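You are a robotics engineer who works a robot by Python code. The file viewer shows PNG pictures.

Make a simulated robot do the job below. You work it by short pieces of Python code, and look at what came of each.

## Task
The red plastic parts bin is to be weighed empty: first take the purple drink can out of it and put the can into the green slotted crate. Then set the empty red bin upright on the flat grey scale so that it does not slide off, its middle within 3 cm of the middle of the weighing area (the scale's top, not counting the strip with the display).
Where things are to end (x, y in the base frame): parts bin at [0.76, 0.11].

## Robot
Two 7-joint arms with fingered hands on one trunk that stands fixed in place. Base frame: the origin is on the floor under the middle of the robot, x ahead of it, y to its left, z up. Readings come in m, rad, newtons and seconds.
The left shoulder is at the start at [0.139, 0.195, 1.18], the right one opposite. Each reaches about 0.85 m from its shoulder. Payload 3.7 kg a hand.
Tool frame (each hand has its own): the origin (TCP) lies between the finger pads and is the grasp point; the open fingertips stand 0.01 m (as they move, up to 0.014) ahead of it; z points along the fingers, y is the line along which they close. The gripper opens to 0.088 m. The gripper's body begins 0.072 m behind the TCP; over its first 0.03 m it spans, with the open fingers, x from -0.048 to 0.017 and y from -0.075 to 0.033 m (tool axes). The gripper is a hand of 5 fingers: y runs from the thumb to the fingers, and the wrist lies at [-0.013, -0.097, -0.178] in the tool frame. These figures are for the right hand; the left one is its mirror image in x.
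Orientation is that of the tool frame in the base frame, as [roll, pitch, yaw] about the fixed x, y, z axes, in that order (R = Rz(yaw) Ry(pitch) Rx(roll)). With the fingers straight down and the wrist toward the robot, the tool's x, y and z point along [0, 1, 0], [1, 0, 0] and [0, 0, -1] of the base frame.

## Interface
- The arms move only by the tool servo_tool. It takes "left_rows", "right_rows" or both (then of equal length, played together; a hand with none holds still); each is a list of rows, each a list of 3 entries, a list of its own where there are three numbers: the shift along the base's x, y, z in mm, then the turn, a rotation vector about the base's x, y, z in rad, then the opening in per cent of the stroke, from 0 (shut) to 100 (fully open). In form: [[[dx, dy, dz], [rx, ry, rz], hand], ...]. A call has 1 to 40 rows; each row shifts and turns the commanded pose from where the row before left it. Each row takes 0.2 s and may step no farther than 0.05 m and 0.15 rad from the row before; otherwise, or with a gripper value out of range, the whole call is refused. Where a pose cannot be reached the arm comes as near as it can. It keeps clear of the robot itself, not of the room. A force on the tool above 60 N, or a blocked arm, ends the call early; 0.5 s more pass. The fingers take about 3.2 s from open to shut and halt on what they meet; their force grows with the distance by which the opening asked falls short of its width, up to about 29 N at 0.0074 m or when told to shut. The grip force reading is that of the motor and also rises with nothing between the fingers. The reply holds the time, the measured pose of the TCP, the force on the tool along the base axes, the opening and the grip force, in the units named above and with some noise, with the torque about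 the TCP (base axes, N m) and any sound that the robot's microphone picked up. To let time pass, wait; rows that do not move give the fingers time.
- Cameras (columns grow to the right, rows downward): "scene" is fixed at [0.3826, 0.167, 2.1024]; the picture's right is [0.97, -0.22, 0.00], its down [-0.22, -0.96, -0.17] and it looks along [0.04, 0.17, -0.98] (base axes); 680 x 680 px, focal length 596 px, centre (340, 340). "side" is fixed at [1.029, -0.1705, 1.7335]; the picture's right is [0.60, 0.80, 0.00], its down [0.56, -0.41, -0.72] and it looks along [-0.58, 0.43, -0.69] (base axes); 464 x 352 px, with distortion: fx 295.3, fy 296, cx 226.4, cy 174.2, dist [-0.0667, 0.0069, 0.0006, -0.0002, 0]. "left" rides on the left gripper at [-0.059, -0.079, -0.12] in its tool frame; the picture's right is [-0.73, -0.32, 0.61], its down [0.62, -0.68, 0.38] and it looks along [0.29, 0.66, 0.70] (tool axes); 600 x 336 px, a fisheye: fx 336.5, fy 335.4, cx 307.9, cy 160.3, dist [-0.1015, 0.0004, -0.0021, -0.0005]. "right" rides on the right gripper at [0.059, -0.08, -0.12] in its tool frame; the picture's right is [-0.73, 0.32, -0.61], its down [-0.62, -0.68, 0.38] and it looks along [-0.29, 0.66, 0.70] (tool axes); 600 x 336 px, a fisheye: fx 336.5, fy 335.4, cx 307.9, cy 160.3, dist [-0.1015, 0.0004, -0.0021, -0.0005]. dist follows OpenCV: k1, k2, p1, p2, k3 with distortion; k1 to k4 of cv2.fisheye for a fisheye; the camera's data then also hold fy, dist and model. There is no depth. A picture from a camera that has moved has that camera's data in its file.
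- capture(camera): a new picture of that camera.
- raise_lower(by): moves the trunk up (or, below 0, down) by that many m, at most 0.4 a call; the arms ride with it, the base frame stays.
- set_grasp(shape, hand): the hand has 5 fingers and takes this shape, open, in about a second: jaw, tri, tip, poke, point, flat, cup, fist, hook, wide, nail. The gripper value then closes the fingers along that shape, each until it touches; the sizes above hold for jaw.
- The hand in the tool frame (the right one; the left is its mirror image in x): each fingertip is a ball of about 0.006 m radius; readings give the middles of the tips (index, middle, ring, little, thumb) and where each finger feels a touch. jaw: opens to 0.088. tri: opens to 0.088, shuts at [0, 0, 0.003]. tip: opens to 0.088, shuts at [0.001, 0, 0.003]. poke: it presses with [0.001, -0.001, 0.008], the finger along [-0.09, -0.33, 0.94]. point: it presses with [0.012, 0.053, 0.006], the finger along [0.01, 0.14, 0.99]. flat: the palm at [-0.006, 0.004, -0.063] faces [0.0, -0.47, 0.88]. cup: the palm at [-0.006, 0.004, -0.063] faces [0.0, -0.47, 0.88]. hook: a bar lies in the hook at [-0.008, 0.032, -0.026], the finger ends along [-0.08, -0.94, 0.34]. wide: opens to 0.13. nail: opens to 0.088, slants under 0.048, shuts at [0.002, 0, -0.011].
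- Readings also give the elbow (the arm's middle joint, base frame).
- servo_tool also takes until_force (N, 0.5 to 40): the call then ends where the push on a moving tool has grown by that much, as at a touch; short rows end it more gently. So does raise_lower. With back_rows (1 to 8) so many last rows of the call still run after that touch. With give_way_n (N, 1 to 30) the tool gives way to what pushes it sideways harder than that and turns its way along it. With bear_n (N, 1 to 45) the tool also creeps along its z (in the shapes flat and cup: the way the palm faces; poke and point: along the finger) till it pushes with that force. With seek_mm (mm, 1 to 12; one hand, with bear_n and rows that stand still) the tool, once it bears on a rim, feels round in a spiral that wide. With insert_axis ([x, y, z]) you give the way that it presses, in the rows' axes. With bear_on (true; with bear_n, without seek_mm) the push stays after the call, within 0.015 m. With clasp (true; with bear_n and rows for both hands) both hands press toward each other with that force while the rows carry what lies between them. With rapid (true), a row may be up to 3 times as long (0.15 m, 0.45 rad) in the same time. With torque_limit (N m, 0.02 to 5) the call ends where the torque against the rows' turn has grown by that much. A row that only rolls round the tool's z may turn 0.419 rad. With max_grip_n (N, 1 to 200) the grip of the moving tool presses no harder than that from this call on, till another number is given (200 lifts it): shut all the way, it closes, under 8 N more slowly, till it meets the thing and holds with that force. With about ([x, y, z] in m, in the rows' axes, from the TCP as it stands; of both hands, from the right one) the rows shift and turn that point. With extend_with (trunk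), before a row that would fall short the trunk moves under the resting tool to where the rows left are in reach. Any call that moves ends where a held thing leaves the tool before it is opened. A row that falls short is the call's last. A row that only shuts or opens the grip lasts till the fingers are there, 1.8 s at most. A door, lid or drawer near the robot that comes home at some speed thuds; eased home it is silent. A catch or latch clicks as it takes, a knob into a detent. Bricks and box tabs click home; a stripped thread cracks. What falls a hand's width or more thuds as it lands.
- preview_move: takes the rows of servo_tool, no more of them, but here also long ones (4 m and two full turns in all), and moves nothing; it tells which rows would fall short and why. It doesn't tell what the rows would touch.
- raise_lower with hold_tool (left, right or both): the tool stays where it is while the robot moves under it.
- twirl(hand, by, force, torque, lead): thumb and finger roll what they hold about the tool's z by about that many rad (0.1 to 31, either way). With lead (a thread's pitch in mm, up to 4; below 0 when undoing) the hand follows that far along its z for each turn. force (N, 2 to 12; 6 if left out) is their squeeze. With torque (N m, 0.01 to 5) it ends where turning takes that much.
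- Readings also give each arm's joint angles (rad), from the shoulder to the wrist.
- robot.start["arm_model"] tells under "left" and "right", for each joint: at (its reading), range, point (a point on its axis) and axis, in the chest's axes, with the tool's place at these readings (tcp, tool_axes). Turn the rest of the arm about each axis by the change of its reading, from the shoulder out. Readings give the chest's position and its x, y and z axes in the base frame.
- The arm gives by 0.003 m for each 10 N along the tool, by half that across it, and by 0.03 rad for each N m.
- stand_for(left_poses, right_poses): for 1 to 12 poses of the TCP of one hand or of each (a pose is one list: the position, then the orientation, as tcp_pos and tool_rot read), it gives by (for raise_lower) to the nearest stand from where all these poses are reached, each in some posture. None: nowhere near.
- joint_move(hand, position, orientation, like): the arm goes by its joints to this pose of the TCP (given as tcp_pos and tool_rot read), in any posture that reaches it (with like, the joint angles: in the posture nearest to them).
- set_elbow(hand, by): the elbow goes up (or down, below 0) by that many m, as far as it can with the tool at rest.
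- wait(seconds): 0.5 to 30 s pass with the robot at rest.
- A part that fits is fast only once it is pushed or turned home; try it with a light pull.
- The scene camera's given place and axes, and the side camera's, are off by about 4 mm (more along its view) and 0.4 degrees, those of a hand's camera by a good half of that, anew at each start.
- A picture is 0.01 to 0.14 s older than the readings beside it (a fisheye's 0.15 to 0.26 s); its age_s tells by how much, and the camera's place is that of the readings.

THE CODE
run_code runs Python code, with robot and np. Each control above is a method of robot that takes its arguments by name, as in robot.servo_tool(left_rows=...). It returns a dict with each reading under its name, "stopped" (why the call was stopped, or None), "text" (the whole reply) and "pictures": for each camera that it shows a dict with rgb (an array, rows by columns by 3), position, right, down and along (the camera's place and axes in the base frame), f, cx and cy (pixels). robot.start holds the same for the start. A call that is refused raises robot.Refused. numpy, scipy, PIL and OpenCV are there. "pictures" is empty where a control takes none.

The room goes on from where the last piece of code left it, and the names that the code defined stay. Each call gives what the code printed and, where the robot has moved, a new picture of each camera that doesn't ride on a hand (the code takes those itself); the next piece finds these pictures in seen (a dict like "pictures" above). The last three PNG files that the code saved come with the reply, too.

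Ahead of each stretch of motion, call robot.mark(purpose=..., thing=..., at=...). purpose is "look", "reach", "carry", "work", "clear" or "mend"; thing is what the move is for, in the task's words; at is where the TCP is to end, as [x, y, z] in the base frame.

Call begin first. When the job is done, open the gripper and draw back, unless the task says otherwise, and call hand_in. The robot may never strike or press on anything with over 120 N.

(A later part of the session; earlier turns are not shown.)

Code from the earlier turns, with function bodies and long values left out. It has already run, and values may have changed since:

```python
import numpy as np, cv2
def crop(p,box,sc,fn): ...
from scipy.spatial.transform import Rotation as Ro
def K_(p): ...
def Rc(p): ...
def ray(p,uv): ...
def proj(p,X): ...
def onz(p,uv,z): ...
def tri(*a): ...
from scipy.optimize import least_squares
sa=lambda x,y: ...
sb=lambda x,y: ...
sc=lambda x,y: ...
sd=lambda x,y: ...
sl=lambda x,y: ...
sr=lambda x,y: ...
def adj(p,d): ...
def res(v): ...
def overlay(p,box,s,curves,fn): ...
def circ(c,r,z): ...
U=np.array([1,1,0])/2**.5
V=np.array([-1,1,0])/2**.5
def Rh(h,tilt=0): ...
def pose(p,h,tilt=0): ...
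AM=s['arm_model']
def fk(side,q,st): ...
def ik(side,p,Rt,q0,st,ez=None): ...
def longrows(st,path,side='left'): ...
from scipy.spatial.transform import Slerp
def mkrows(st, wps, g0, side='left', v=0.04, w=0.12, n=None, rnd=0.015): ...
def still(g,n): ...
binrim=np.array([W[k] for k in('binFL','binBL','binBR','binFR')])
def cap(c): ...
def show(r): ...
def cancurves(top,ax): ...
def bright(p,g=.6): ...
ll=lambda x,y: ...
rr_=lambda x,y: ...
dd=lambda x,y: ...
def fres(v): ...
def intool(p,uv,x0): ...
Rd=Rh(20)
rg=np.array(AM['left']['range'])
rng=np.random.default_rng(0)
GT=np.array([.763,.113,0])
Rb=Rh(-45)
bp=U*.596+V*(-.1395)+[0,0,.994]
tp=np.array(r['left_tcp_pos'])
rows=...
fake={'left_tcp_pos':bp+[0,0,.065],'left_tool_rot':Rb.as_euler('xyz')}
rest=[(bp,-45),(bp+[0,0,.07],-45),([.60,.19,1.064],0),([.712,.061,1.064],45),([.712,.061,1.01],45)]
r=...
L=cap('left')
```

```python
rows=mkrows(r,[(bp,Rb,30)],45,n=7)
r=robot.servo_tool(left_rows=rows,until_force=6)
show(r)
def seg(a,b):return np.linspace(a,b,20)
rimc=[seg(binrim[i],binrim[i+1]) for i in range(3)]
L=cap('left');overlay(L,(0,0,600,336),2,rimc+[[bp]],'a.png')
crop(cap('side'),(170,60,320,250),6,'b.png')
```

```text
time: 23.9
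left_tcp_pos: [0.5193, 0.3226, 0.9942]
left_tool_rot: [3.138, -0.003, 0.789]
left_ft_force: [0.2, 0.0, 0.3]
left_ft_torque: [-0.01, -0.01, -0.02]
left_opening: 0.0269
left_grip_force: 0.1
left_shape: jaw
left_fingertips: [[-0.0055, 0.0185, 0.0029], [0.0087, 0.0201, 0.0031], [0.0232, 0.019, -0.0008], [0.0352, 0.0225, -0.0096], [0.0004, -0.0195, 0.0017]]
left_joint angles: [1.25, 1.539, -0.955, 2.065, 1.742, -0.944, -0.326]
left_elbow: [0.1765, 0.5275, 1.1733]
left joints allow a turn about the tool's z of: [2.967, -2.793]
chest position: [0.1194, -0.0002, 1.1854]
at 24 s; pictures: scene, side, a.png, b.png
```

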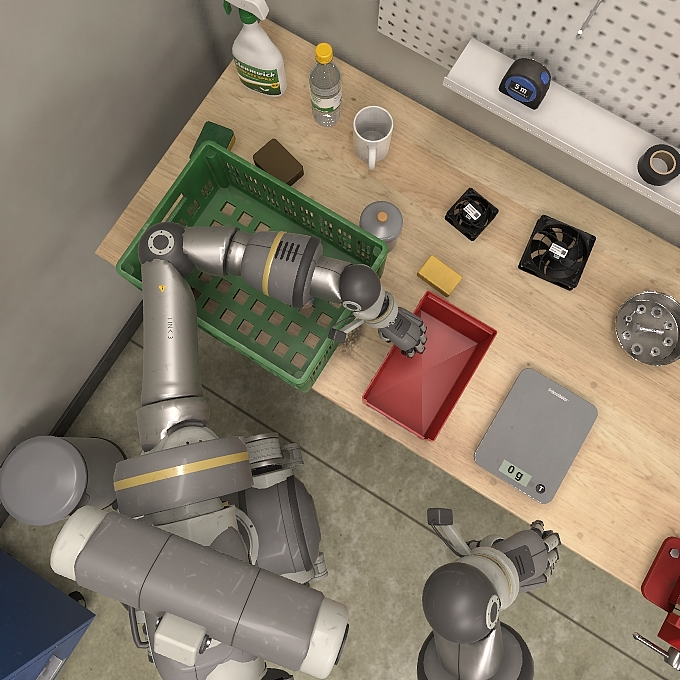

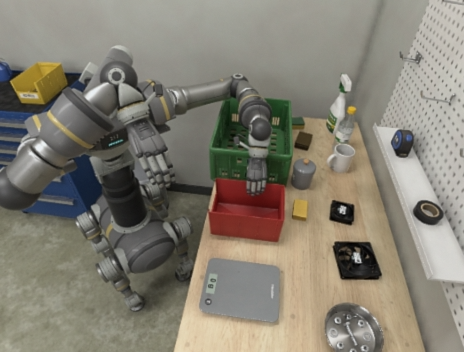

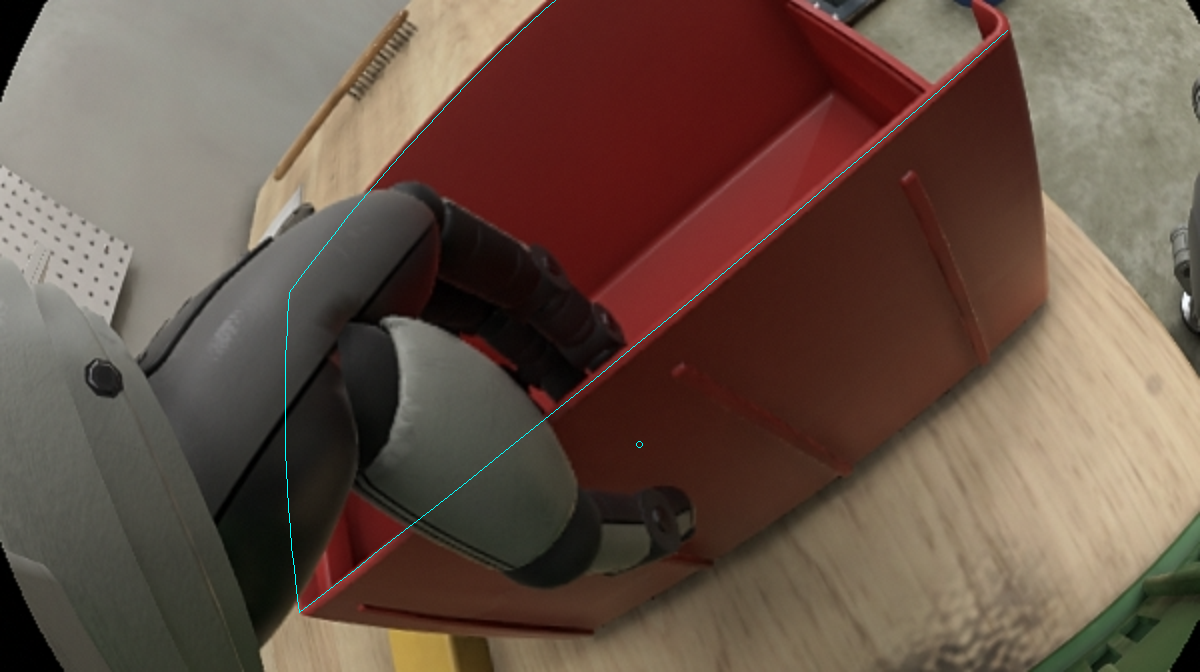

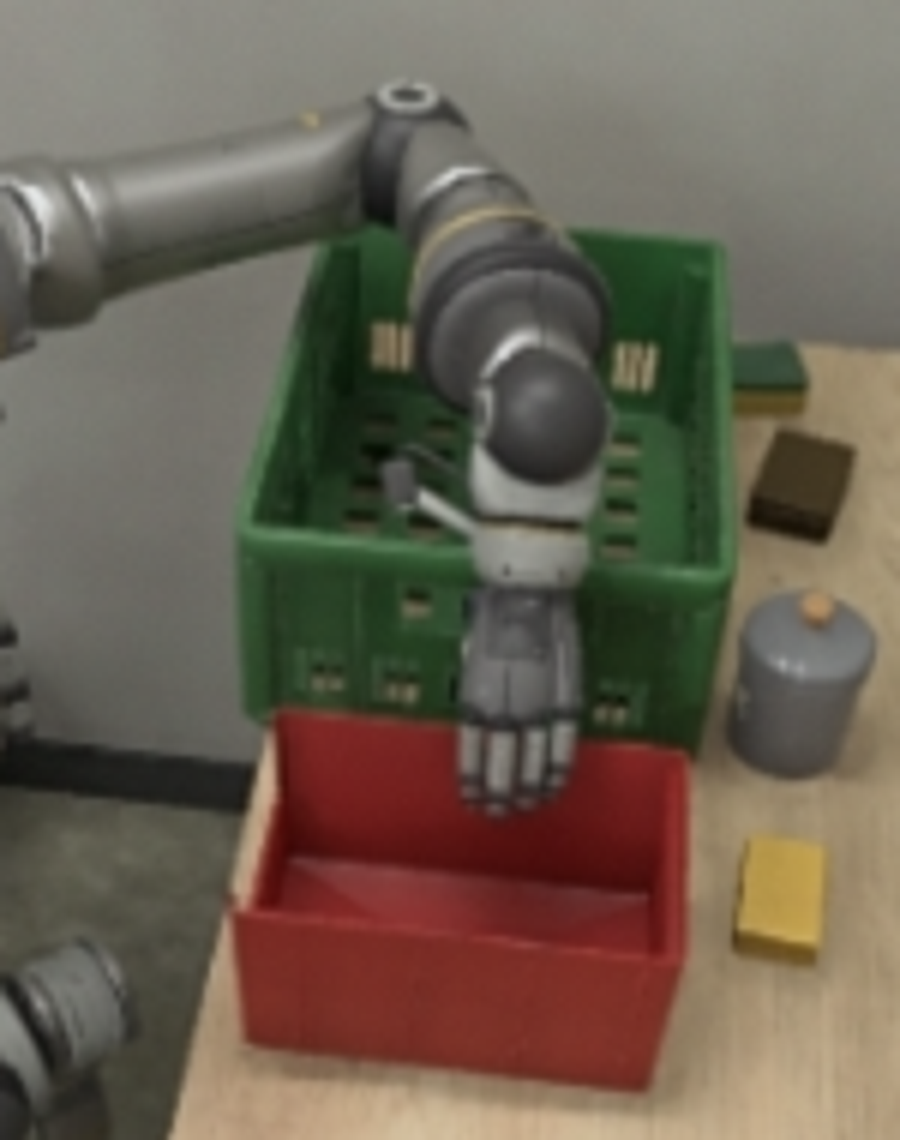

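```python
r=robot.servo_tool(left_rows=still(0,3),max_grip_n=200)
show(r);rg0=r
L0=cap('left');overlay(L0,(0,0,600,336),2,rimc,'a.png')
if r['left_grip_force']>8:
    robot.mark(purpose='carry',thing='red plastic parts bin',at=[.713,.063,1.013])
    tp=np.array(r['left_tcp_pos'])
    r=robot.servo_tool(left_rows=mkrows(r,[(tp+[0,0,.05],Rb,0)],0,n=6))
    show(r)
    d=np.array(r['left_tcp_pos'])-tp
    L=cap('left');overlay(L,(0,0,600,336),2,[c+d for c in rimc],'b.png')
    Rr=cap('right');overlay(Rr,(0,0,260,260),4,[c+d for c in rimc],'c.png')
```

```text
time: 26.0
left_tcp_pos: [0.5195, 0.3224, 0.9941]
left_tool_rot: [3.134, -0.002, 0.787]
left_ft_force: [0.4, -0.2, -0.4]
left_mean force: [-0.11, -0.04, -0.02]
left_ft_torque: [0.01, -0.03, -0.05]
left_opening: 0.0
left_grip_force: 28.6
left_shape: jaw
left_fingertips: [[-0.0052, 0.0041, 0.0031], [0.0093, 0.0035, 0.002], [0.0224, 0.0006, 0.0005], [0.0346, 0.0016, -0.0105], [-0.0007, -0.0064, 0.0009]]
left_touch: [[-0.0051, 0.0008, 0.003], [0.0086, -0.0013, 0.0021], [0.0234, -0.0032, -0.0006], -, [-0.0011, -0.0031, 0.0013]]
left_joint angles: [1.25, 1.539, -0.955, 2.065, 1.745, -0.942, -0.33]
left_elbow: [0.1765, 0.5275, 1.1733]
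left joints allow a turn about the tool's z of: [2.967, -2.793]
chest position: [0.1195, -0.0001, 1.1854]
time: 27.6
left_tcp_pos: [0.5201, 0.3221, 1.0447]
left_tool_rot: [-3.134, -0.003, 0.786]
left_ft_force: [0.3, -0.4, -3.5]
left_ft_torque: [0.11, 0.15, -0.01]
left_opening: 0.0
left_grip_force: 29.0
left_shape: jaw
left_fingertips: [[-0.0049, 0.0046, 0.0031], [0.0093, 0.0035, 0.002], [0.022, 0.0002, -0.0007], [0.0361, -0.0004, -0.0099], [-0.0019, -0.0049, 0.0006]]
left_touch: [[-0.0049, 0.002, 0.0025], [0.0086, -0.001, 0.0009], [0.0209, -0.0035, -0.0007], [0.0339, -0.0038, -0.0123], [-0.0011, -0.0023, 0.0016]]
left_joint angles: [1.33, 1.515, -0.864, 2.056, 1.782, -1.108, -0.276]
left_elbow: [0.1862, 0.5262, 1.1733]
left joints allow a turn about the tool's z of: [2.967, -2.967]
chest position: [0.1197, -0.0001, 1.1853]
at 28 s; pictures: scene, side, a.png, b.png, c.png
```

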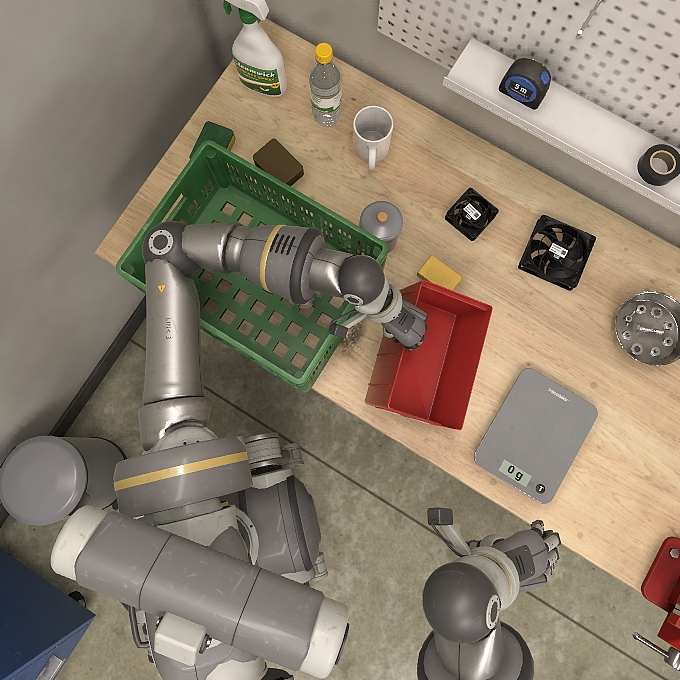

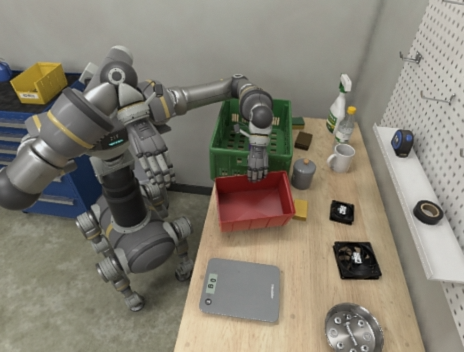

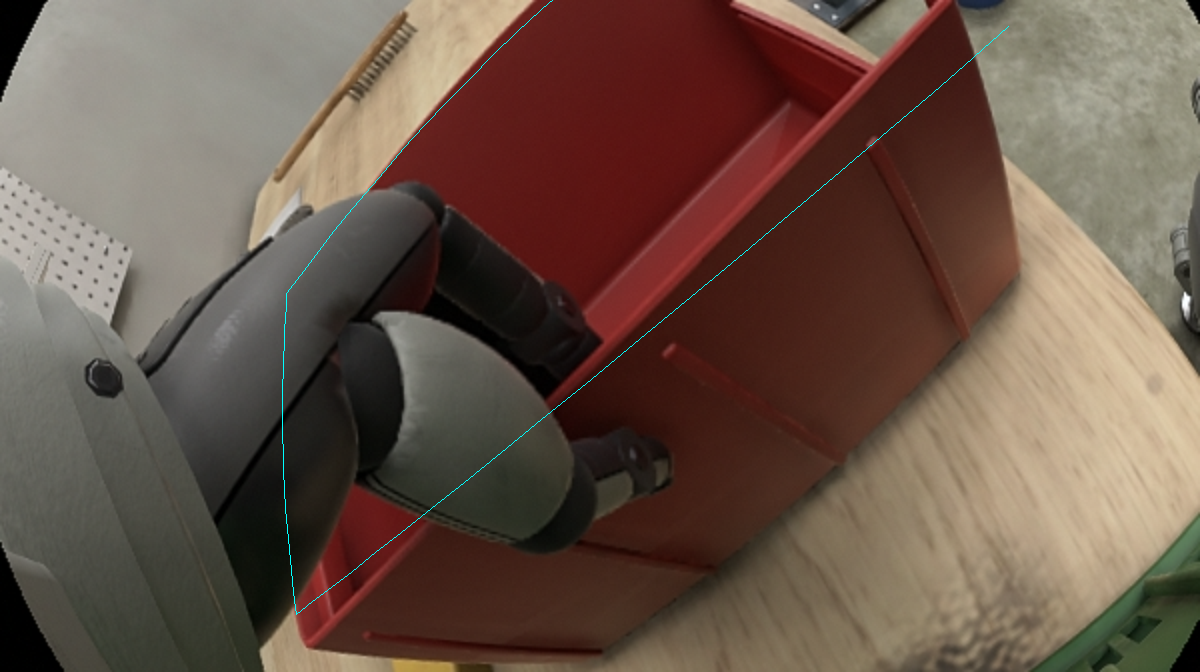

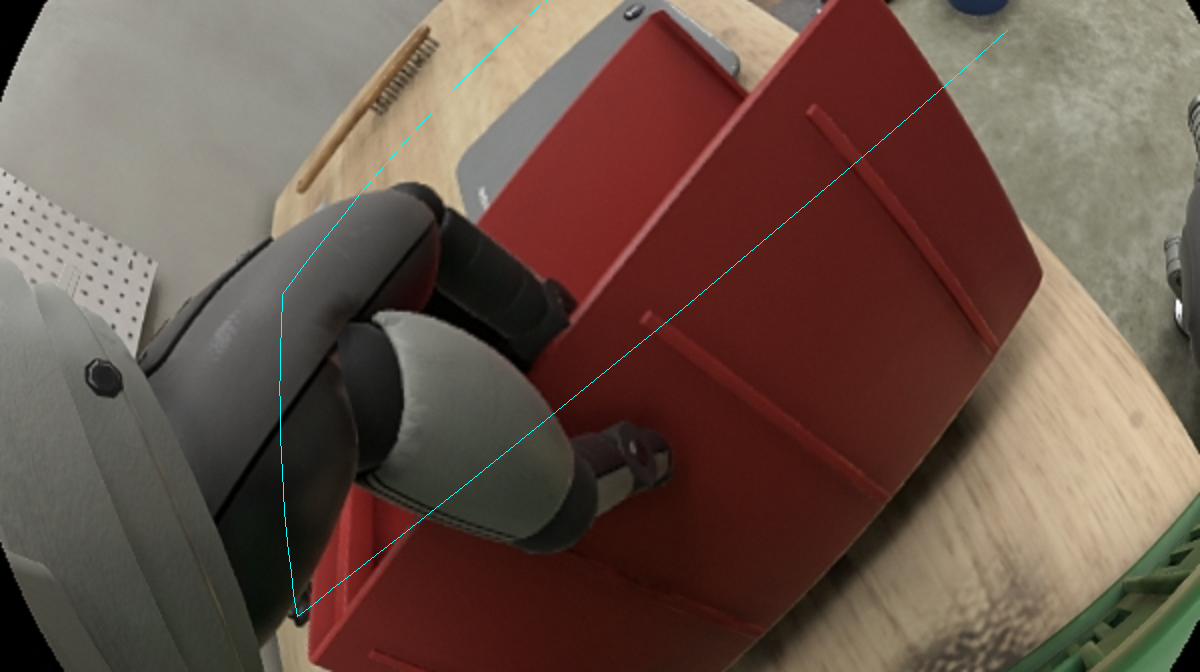

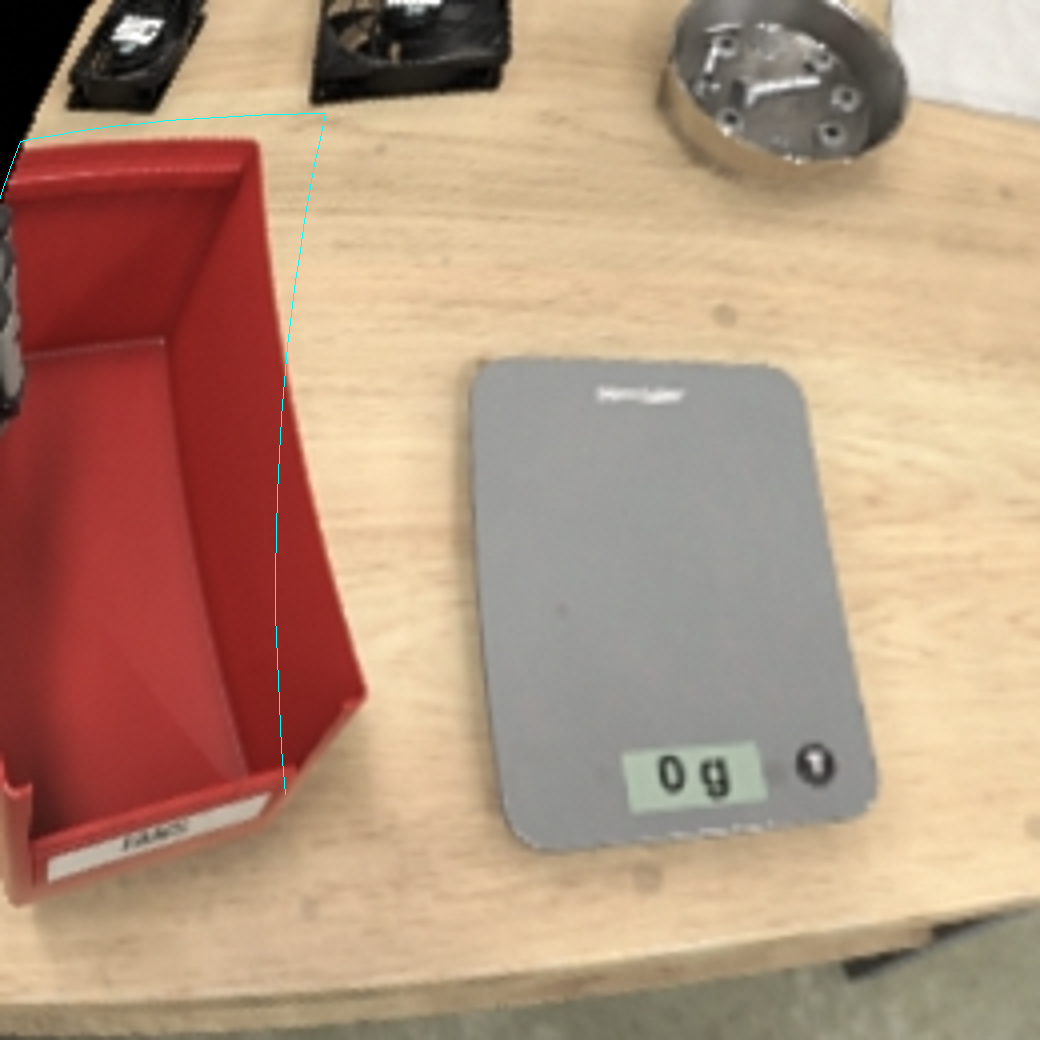

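```python
S=cap('scene');D=cap('side');Rr=cap('right');L=cap('left')
crop(bright(S,.8),(340,260,520,450),6,'a.png');crop(bright(D,.8),(200,160,310,245),9,'b.png');crop(bright(Rr,.8),(0,0,130,250),5,'c.png')
```

```text
at 28 s; pictures: a.png, b.png, c.png
```

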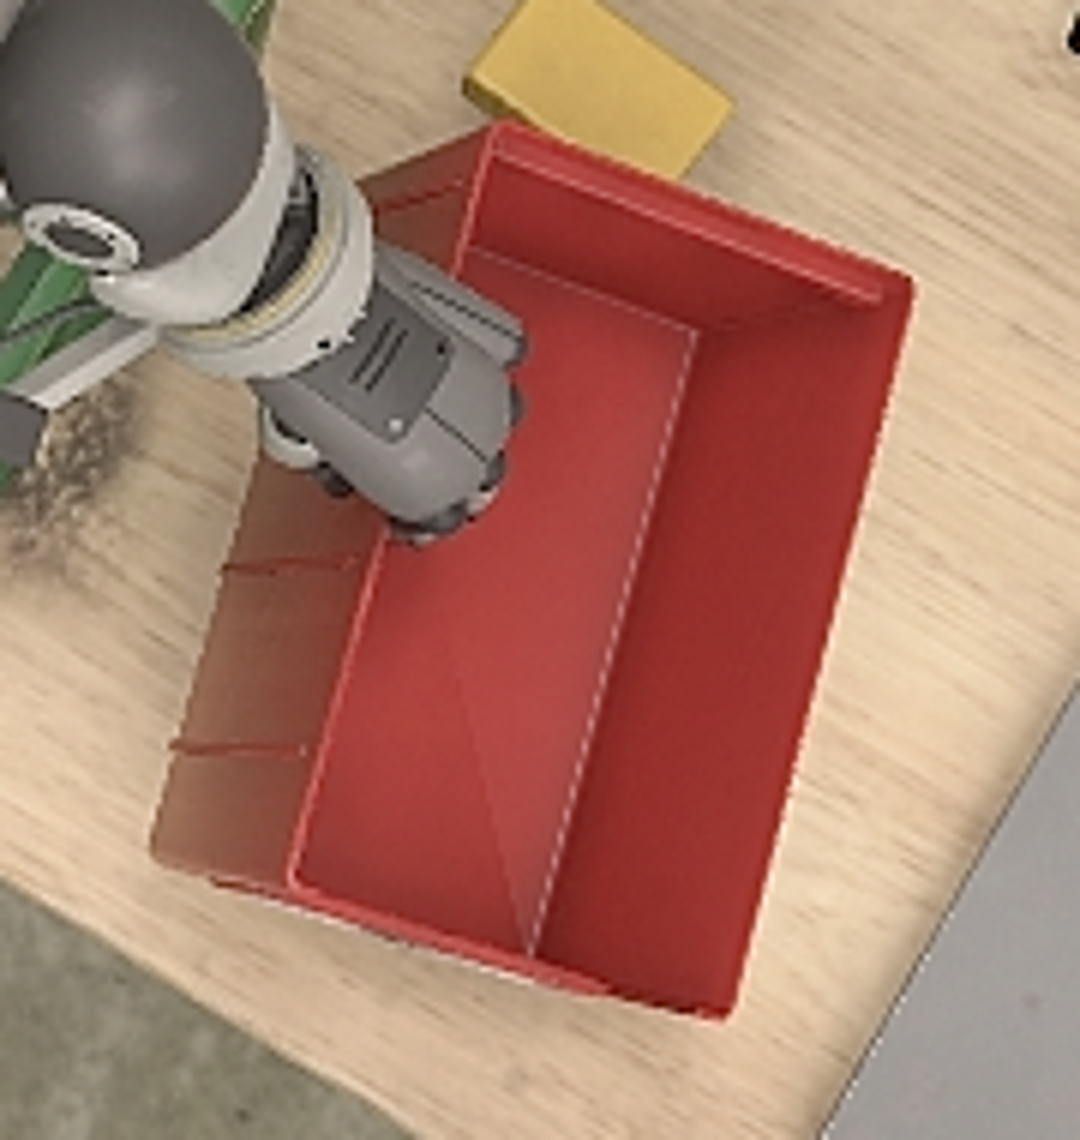

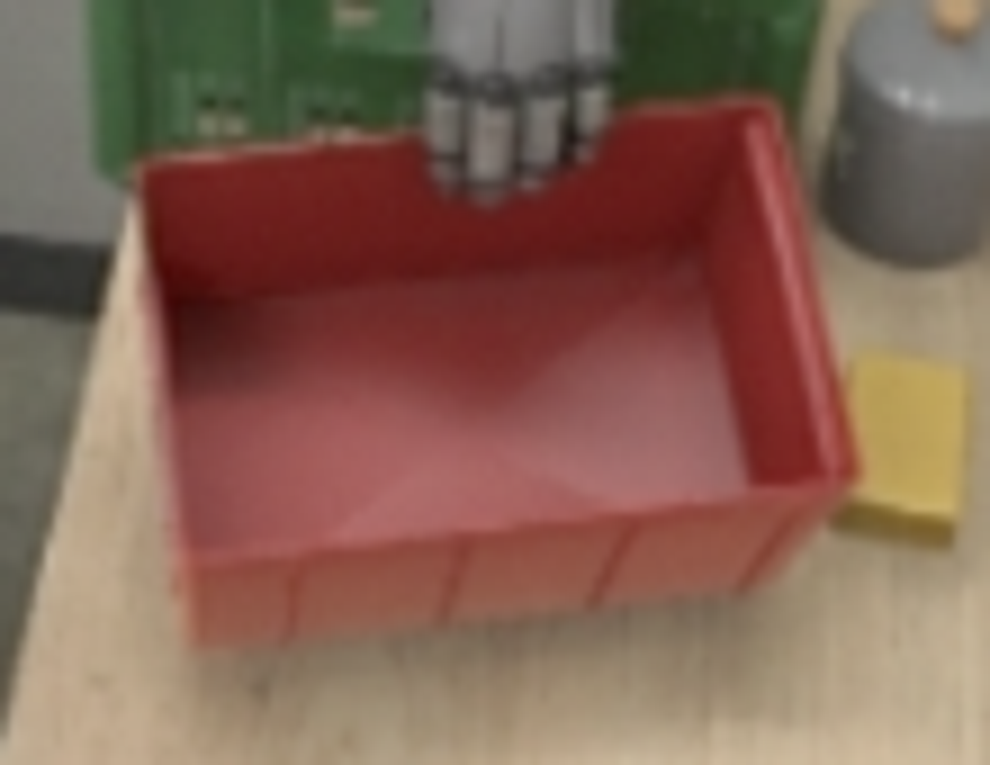

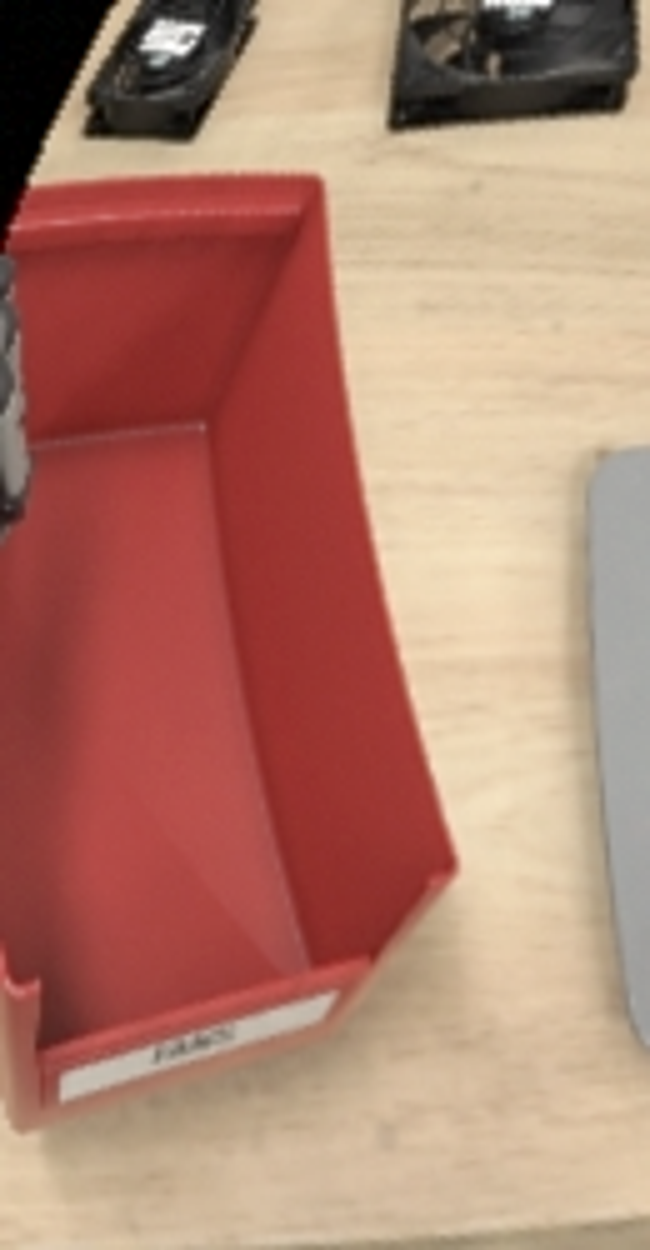

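```python
a_,b_,H=.116,.0738,.123
BM={'FL':[-a_,b_,H],'BL':[a_,b_,H],'BR':[a_,-b_,H],'FR':[-a_,-b_,H],'fl':[-.113,.0705,0],'bl':[.113,.0705,0],'br':[.113,-.0705,0],'fr':[-.113,-.0705,0],'ibr':[.109,-.066,.008],'ibl':[.109,.066,.008]}
BM={k:np.array(v) for k,v in BM.items()}
def fitbin(ob,x0):
    f=least_squares(lambda v:np.concatenate([proj(p,Ro.from_euler('xyz',v[3:]).apply(BM[k])+v[:3])[0]-uv for p,k,uv in ob]),x0)
    print('bin',f.x[:3],'rpy',np.degrees(f.x[3:]).round(1),'res',np.abs(f.fun).mean().round(2),np.abs(f.fun).max().round(2));return f.x
def binlines(p,R):
    g=lambda k:R.apply(BM[k])+p
    return [seg(g(a),g(b)) for a,b in[('FL','BL'),('BL','BR'),('BR','FR'),('fl','bl'),('bl','br'),('br','fr'),('fr','fl'),('FL','fl'),('BL','bl'),('BR','br'),('FR','fr')]]
e=lambda x,y:(340+x/6,260+y/6);g=lambda x,y:(200+x/9,160+y/9);h=lambda x,y:(x/5,y/5)
bx=fitbin([(S,'BL',e(493,119)),(S,'BR',e(917,277)),(S,'FR',e(730,1022)),(S,'FL',e(287,884)),(S,'fl',e(149,858)),(S,'ibr',e(697,331)),
(D,'FL',g(139,163)),(D,'BL',g(772,96)),(D,'BR',g(858,480)),(D,'FR',g(183,560)),(D,'fr',g(196,650)),
(Rr,'BR',h(323,175)),(Rr,'FR',h(458,872)),(Rr,'ibr',h(205,426)),(Rr,'fl',h(15,1135)),(L,'fl',(1043/2,273/2)),(L,'BL',(308/2,660/2))],[.55,.27,.93,.3,0,1])
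Rbin=Ro.from_euler('xyz',bx[3:])
for k in BM:print(k,Rbin.apply(BM[k])+bx[:3])
Rt=Ro.from_euler('xyz',r['left_tool_rot']);tp=np.array(r['left_tcp_pos'])
Rrel=Rt.inv()*Rbin;prel=Rt.inv().apply(bx[:3]-tp)
print('tcp in bin',Rbin.inv().apply(tp-bx[:3]))
print('tool axes in bin',Rrel.inv().as_matrix().T)
overlay(L,(0,0,600,336),2,binlines(bx[:3],Rbin),'a.png')
```

```text
bin [0.5522 0.3004 0.9347] rpy [20.  -1.3 60.9] res 0.33 1.05
FL [0.4704 0.2094 1.0728]
BL [0.5831 0.4121 1.0782]
BR [0.7049 0.3457 1.0277]
FR [0.5922 0.143  1.0223]
fl [0.4391 0.2334 0.9562]
bl [0.5489 0.4308 0.9615]
br [0.6653 0.3674 0.9132]
fr [0.5554 0.1699 0.908 ]
ibr [0.6619 0.3644 0.9222]
ibl [0.553  0.4238 0.9673]
tcp in bin [0.0059 0.0738 0.09  ]
tool axes in bin [[ 0.9616 -0.2638  0.0755]
 [-0.2738 -0.9042  0.3278]
 [-0.0183 -0.3359 -0.9417]]
at 28 s; pictures: a.png
```

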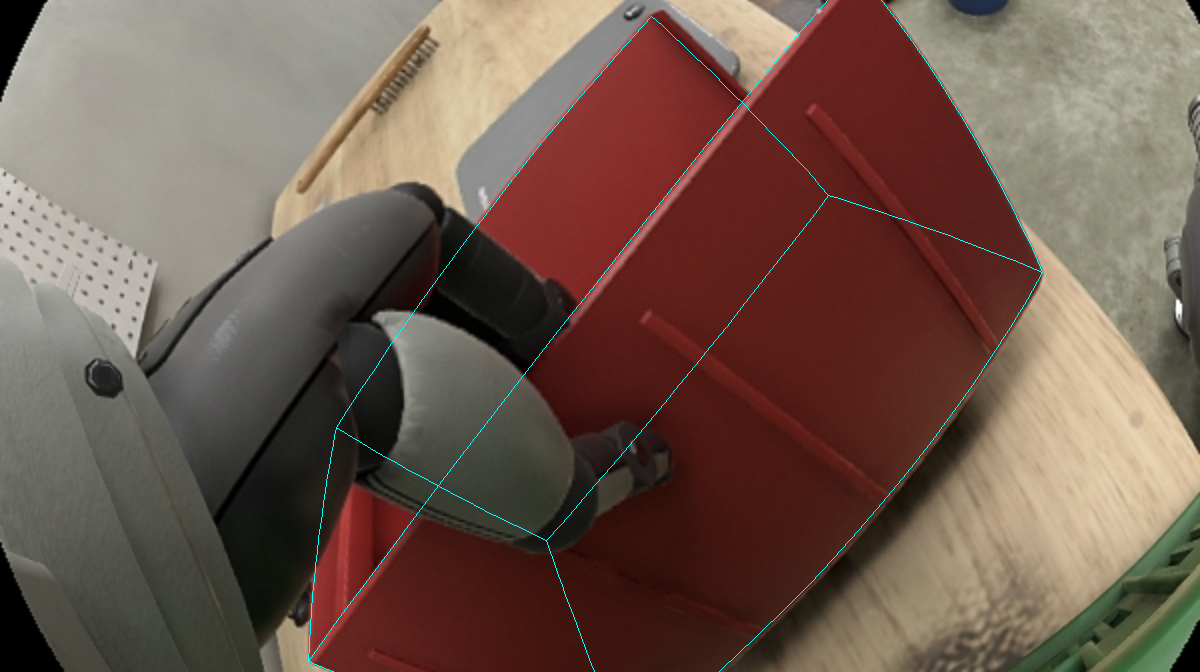

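```python
ZS=.9205;GC=np.array([.763,.113,ZS])
def tcp_for(roll,lift=0):
    Rb_=Ro.from_euler('xyz',[np.radians(roll),0,np.radians(135)])
    edge=GC+U*.0705+[0,0,lift]
    pb=edge-Rb_.apply([0,-.0705,0])
    Rt_=Rb_*Rrel.inv()
    return pb-Rt_.apply(prel),Rt_
p1,R1=tcp_for(20,.04);print(p1,np.degrees(R1.as_euler('xyz')))
sl_=Slerp([0,1],Ro.concatenate([Rt,R1]))
lrows=mkrows(r,[(tp+[.012,-.015,.05],sl_(.02),0),((tp+p1)/2*[1,1,0]+[0,0,1.105],sl_(.5),0),(p1,R1,0)],0,v=.022,w=.08)
Rr0=Ro.from_euler('xyz',r['right_tool_rot'])
rr=mkrows(r,[([.53,-.19,1.29],Rr0,100)],100,side='right',n=11)
rrows=rr+still(100,len(lrows)-len(rr))
print(len(lrows),robot.preview_move(left_rows=lrows,right_rows=rrows)['text'])
fake={'left_tcp_pos':p1,'left_tool_rot':R1.as_euler('xyz')}
more=longrows(fake,[tcp_for(20),tcp_for(0)])
print(tcp_for(0)[0],robot.preview_move(left_rows=lrows+more,right_rows=rrows+still(100,2))['text'])
```

```text
[0.7345 0.0929 1.0945] [-179.9319    1.1068  119.1121]
21 every row is in reach
left fingertips at the last pose, as now bent (base frame): [[0.743, 0.091, 1.091], [0.734, 0.102, 1.092], [0.725, 0.112, 1.094], [0.719, 0.125, 1.104], [0.733, 0.089, 1.093]]
right fingertips at the last pose, as now bent (base frame): [[0.579, -0.185, 1.288], [0.58, -0.199, 1.287], [0.58, -0.213, 1.29], [0.578, -0.226, 1.306], [0.48, -0.19, 1.289]]
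[0.7066 0.065  1.0105] every row is in reach
left fingertips at the last pose, as now bent (base frame): [[0.716, 0.064, 1.009], [0.707, 0.075, 1.01], [0.697, 0.084, 1.012], [0.688, 0.094, 1.023], [0.705, 0.061, 1.008]]
right fingertips at the last pose, as now bent (base frame): [[0.579, -0.185, 1.288], [0.58, -0.199, 1.287], [0.58, -0.213, 1.29], [0.578, -0.226, 1.306], [0.48, -0.19, 1.289]]
at 28 s; pictures: scene, side
```

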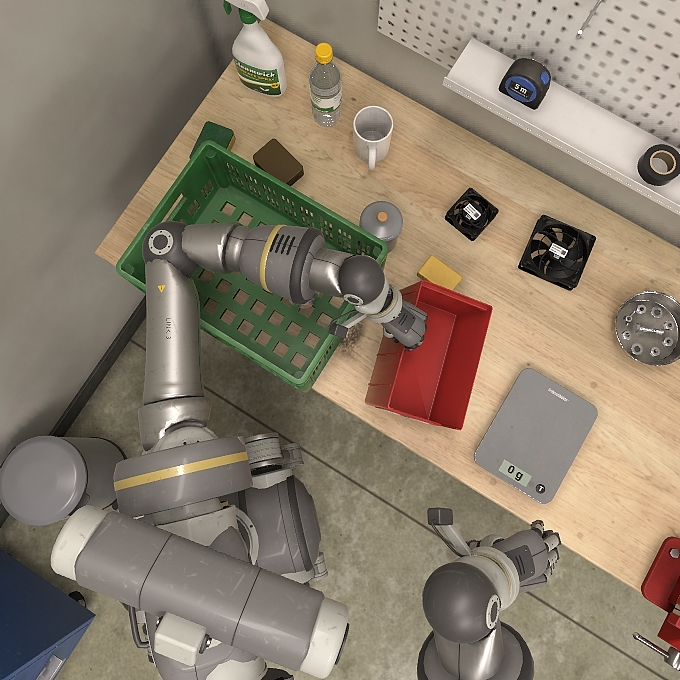

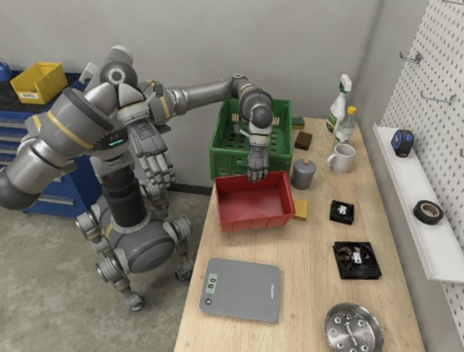

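```python
robot.mark(purpose='carry',thing='red plastic parts bin',at=[float(a) for a in tcp_for(0)[0]])
r=robot.servo_tool(left_rows=lrows,right_rows=rrows)
print(r['text'])
def predicted(r):
    Rt=Ro.from_euler('xyz',r['left_tool_rot']);return np.array(r['left_tcp_pos'])+Rt.apply(prel),Rt*Rrel
bl=binlines(*predicted(r))
S=cap('scene');D=cap('side');Rr=cap('right');L=cap('left')
overlay(L,(0,0,600,336),2,bl,'a.png');overlay(bright(S,.8),(450,340,650,530),5,bl,'b.png');overlay(bright(D,.8),(180,220,310,340),8,bl,'c.png')
```

```text
time: 32.3
left_tcp_pos: [0.7356, 0.0923, 1.0951]
left_tool_rot: [3.14, 0.019, 2.073]
left_ft_force: [0.1, 0.1, -3.4]
left_ft_torque: [-0.12, 0.14, 0.0]
left_opening: 0.0
left_grip_force: 29.1
left_shape: jaw
left_fingertips: [[-0.005, 0.0053, 0.0043], [0.009, 0.0016, 0.0029], [0.0228, 0.0, -0.0013], [0.0355, -0.0008, -0.0101], [-0.0006, -0.0052, 0.0012]]
left_touch: [[-0.0055, 0.0023, 0.0027], [0.0081, -0.0003, 0.0003], [0.0218, -0.0042, -0.0017], [0.0338, -0.0043, -0.0123], [0.0001, -0.0016, 0.0024]]
left_joint angles: [1.806, 0.36, -1.173, 1.391, 0.771, -1.792, 1.307]
left_elbow: [0.4591, 0.286, 1.1707]
right_tcp_pos: [0.5294, -0.1904, 1.2912]
right_tool_rot: [-3.139, 0.0, 1.57]
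right_ft_force: [-0.1, 0.7, 0.0]
right_ft_torque: [0.01, 0.01, -0.01]
right_opening: 0.0877
right_grip_force: 0.1
right_shape: jaw
right_fingertips: [[0.0044, 0.0489, 0.0017], [-0.0092, 0.0495, 0.0029], [-0.0228, 0.0501, 0.0002], [-0.0352, 0.0477, -0.0162], [0.0003, -0.0494, 0.0007]]
right_joint angles: [2.396, 0.913, -1.248, 1.939, -1.56, 1.808, -2.128]
right_elbow: [0.3289, -0.4408, 1.302]
left joints allow a turn about the tool's z of: [2.269, -1.222]
right joints allow a turn about the tool's z of: [1.396, -0.873]
trunk travel left (down, up): [-0.2, 0.215]
chest position: [0.1192, -0.0002, 1.1859]
chest axes: [[0.9542, 0.0, -0.299], [0.0, 1.0, 0.0], [0.299, 0.0, 0.9542]]
at 32 s; pictures: scene, side, a.png, b.png, c.png
```

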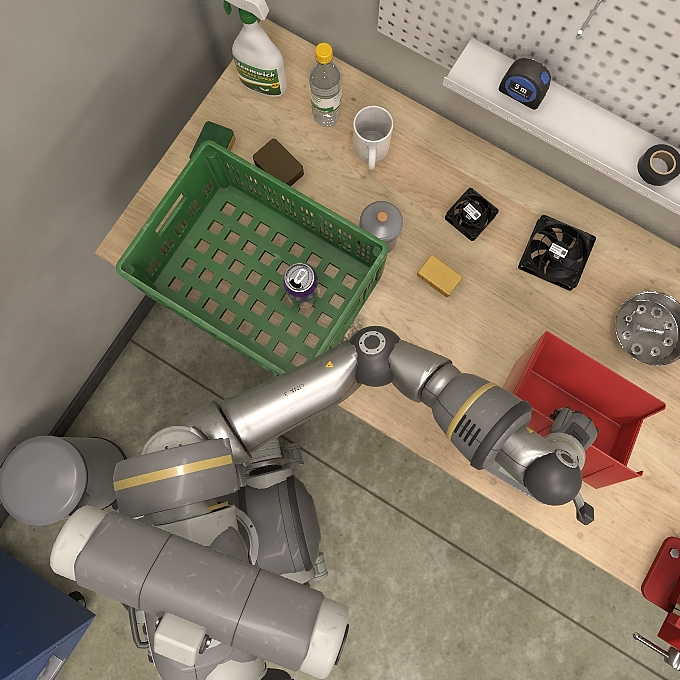

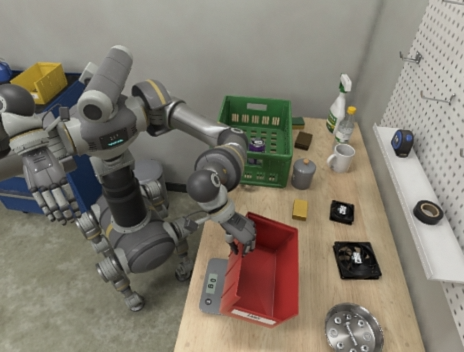

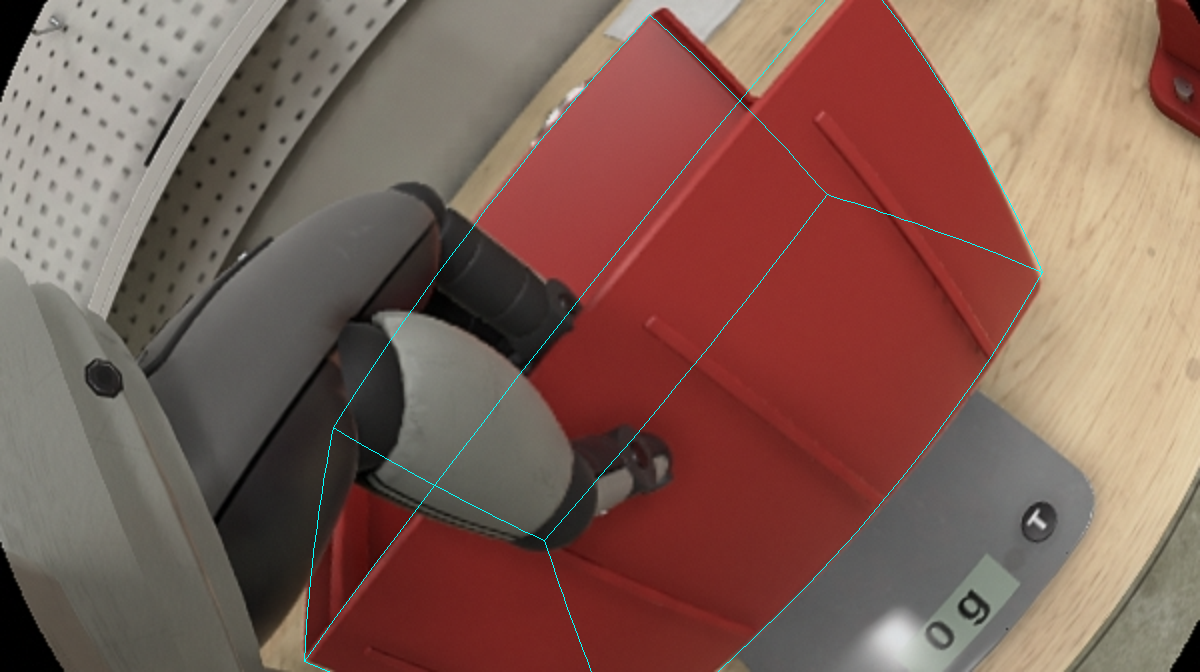

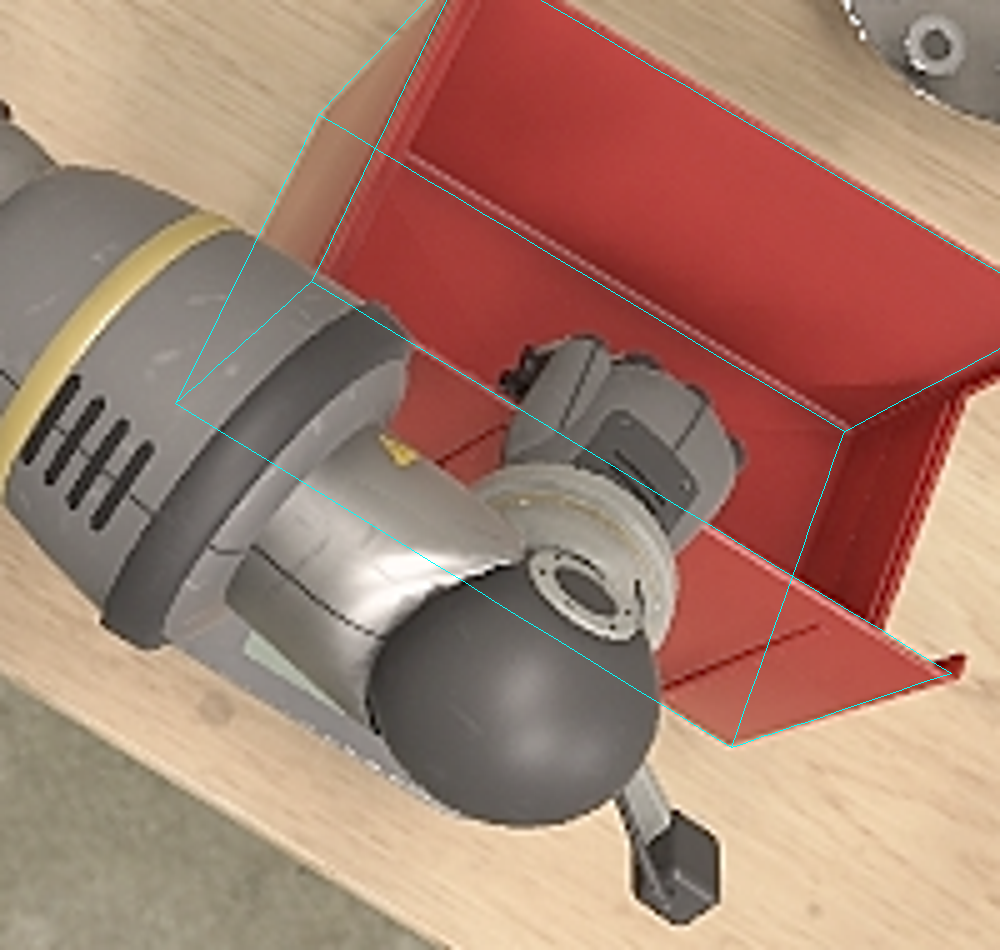

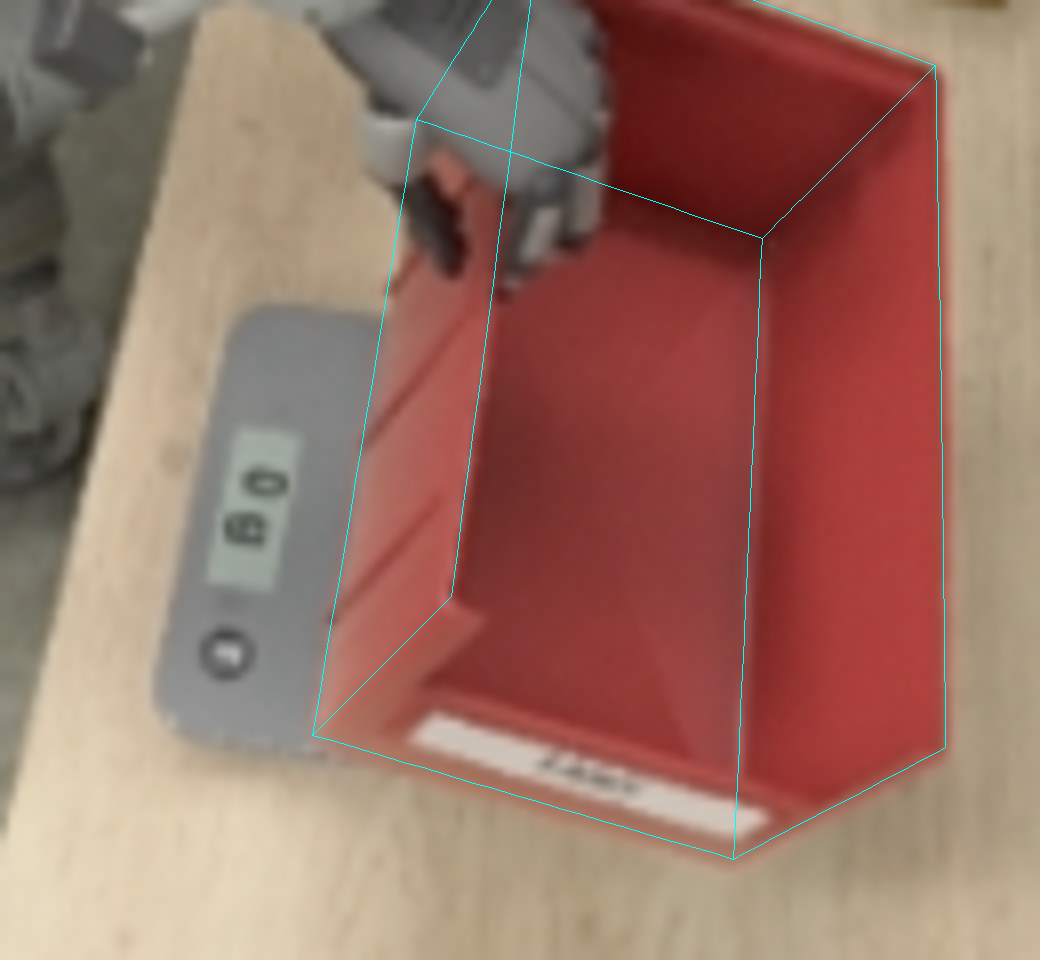

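```python
wps=[(tcp_for(a)[0],tcp_for(20-(20-a)*.6)[1],0) for a in(20,15,10,5,0)]
rows=mkrows(r,wps,0,v=.005,w=.03,rnd=.002)+[[[0,0,-1.5],[0,0,0],0]]*4
r=robot.servo_tool(left_rows=rows,until_force=5.5)
show(r)
bl=binlines(GC,Ro.from_euler('z',np.radians(135)))
S=cap('scene');D=cap('side');Rr=cap('right');L=cap('left')
overlay(L,(0,0,600,336),2,bl,'a.png');overlay(Rr,(0,0,300,220),4,bl,'b.png');overlay(bright(D,.8),(180,210,310,340),8,bl,'c.png')
```

```text
time: 37.5
left_tcp_pos: [0.7065, 0.0656, 1.0129]
left_tool_rot: [2.942, -0.039, 2.084]
left_ft_force: [-0.8, 0.4, 0.9]
left_ft_torque: [-0.06, -0.03, 0.01]
left_opening: 0.0
left_grip_force: 29.0
left_shape: jaw
left_fingertips: [[-0.0047, 0.0053, 0.0031], [0.0088, 0.0025, 0.0017], [0.024, 0.0, -0.0001], [0.0355, -0.0008, -0.0101], [-0.0001, -0.0049, 0.0014]]
left_touch: [[-0.0061, 0.0023, 0.0032], [0.0083, -0.001, 0.0021], [0.0222, -0.0047, -0.0006], [0.033, -0.0049, -0.012], [-0.0004, -0.0009, 0.0021]]
left_joint angles: [1.691, 0.353, -1.36, 1.6, 0.543, -1.815, 1.532]
left_elbow: [0.4574, 0.2834, 1.1266]
left joints allow a turn about the tool's z of: [3.142, -1.745]
chest position: [0.119, -0.0002, 1.1858]
stopped in row 24 (left hand): the force on the tool changed by as much as was asked; the commanded pose now lies on the row's line, as far along as the tool got
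at 38 s; pictures: scene, side, a.png, b.png, c.png
```

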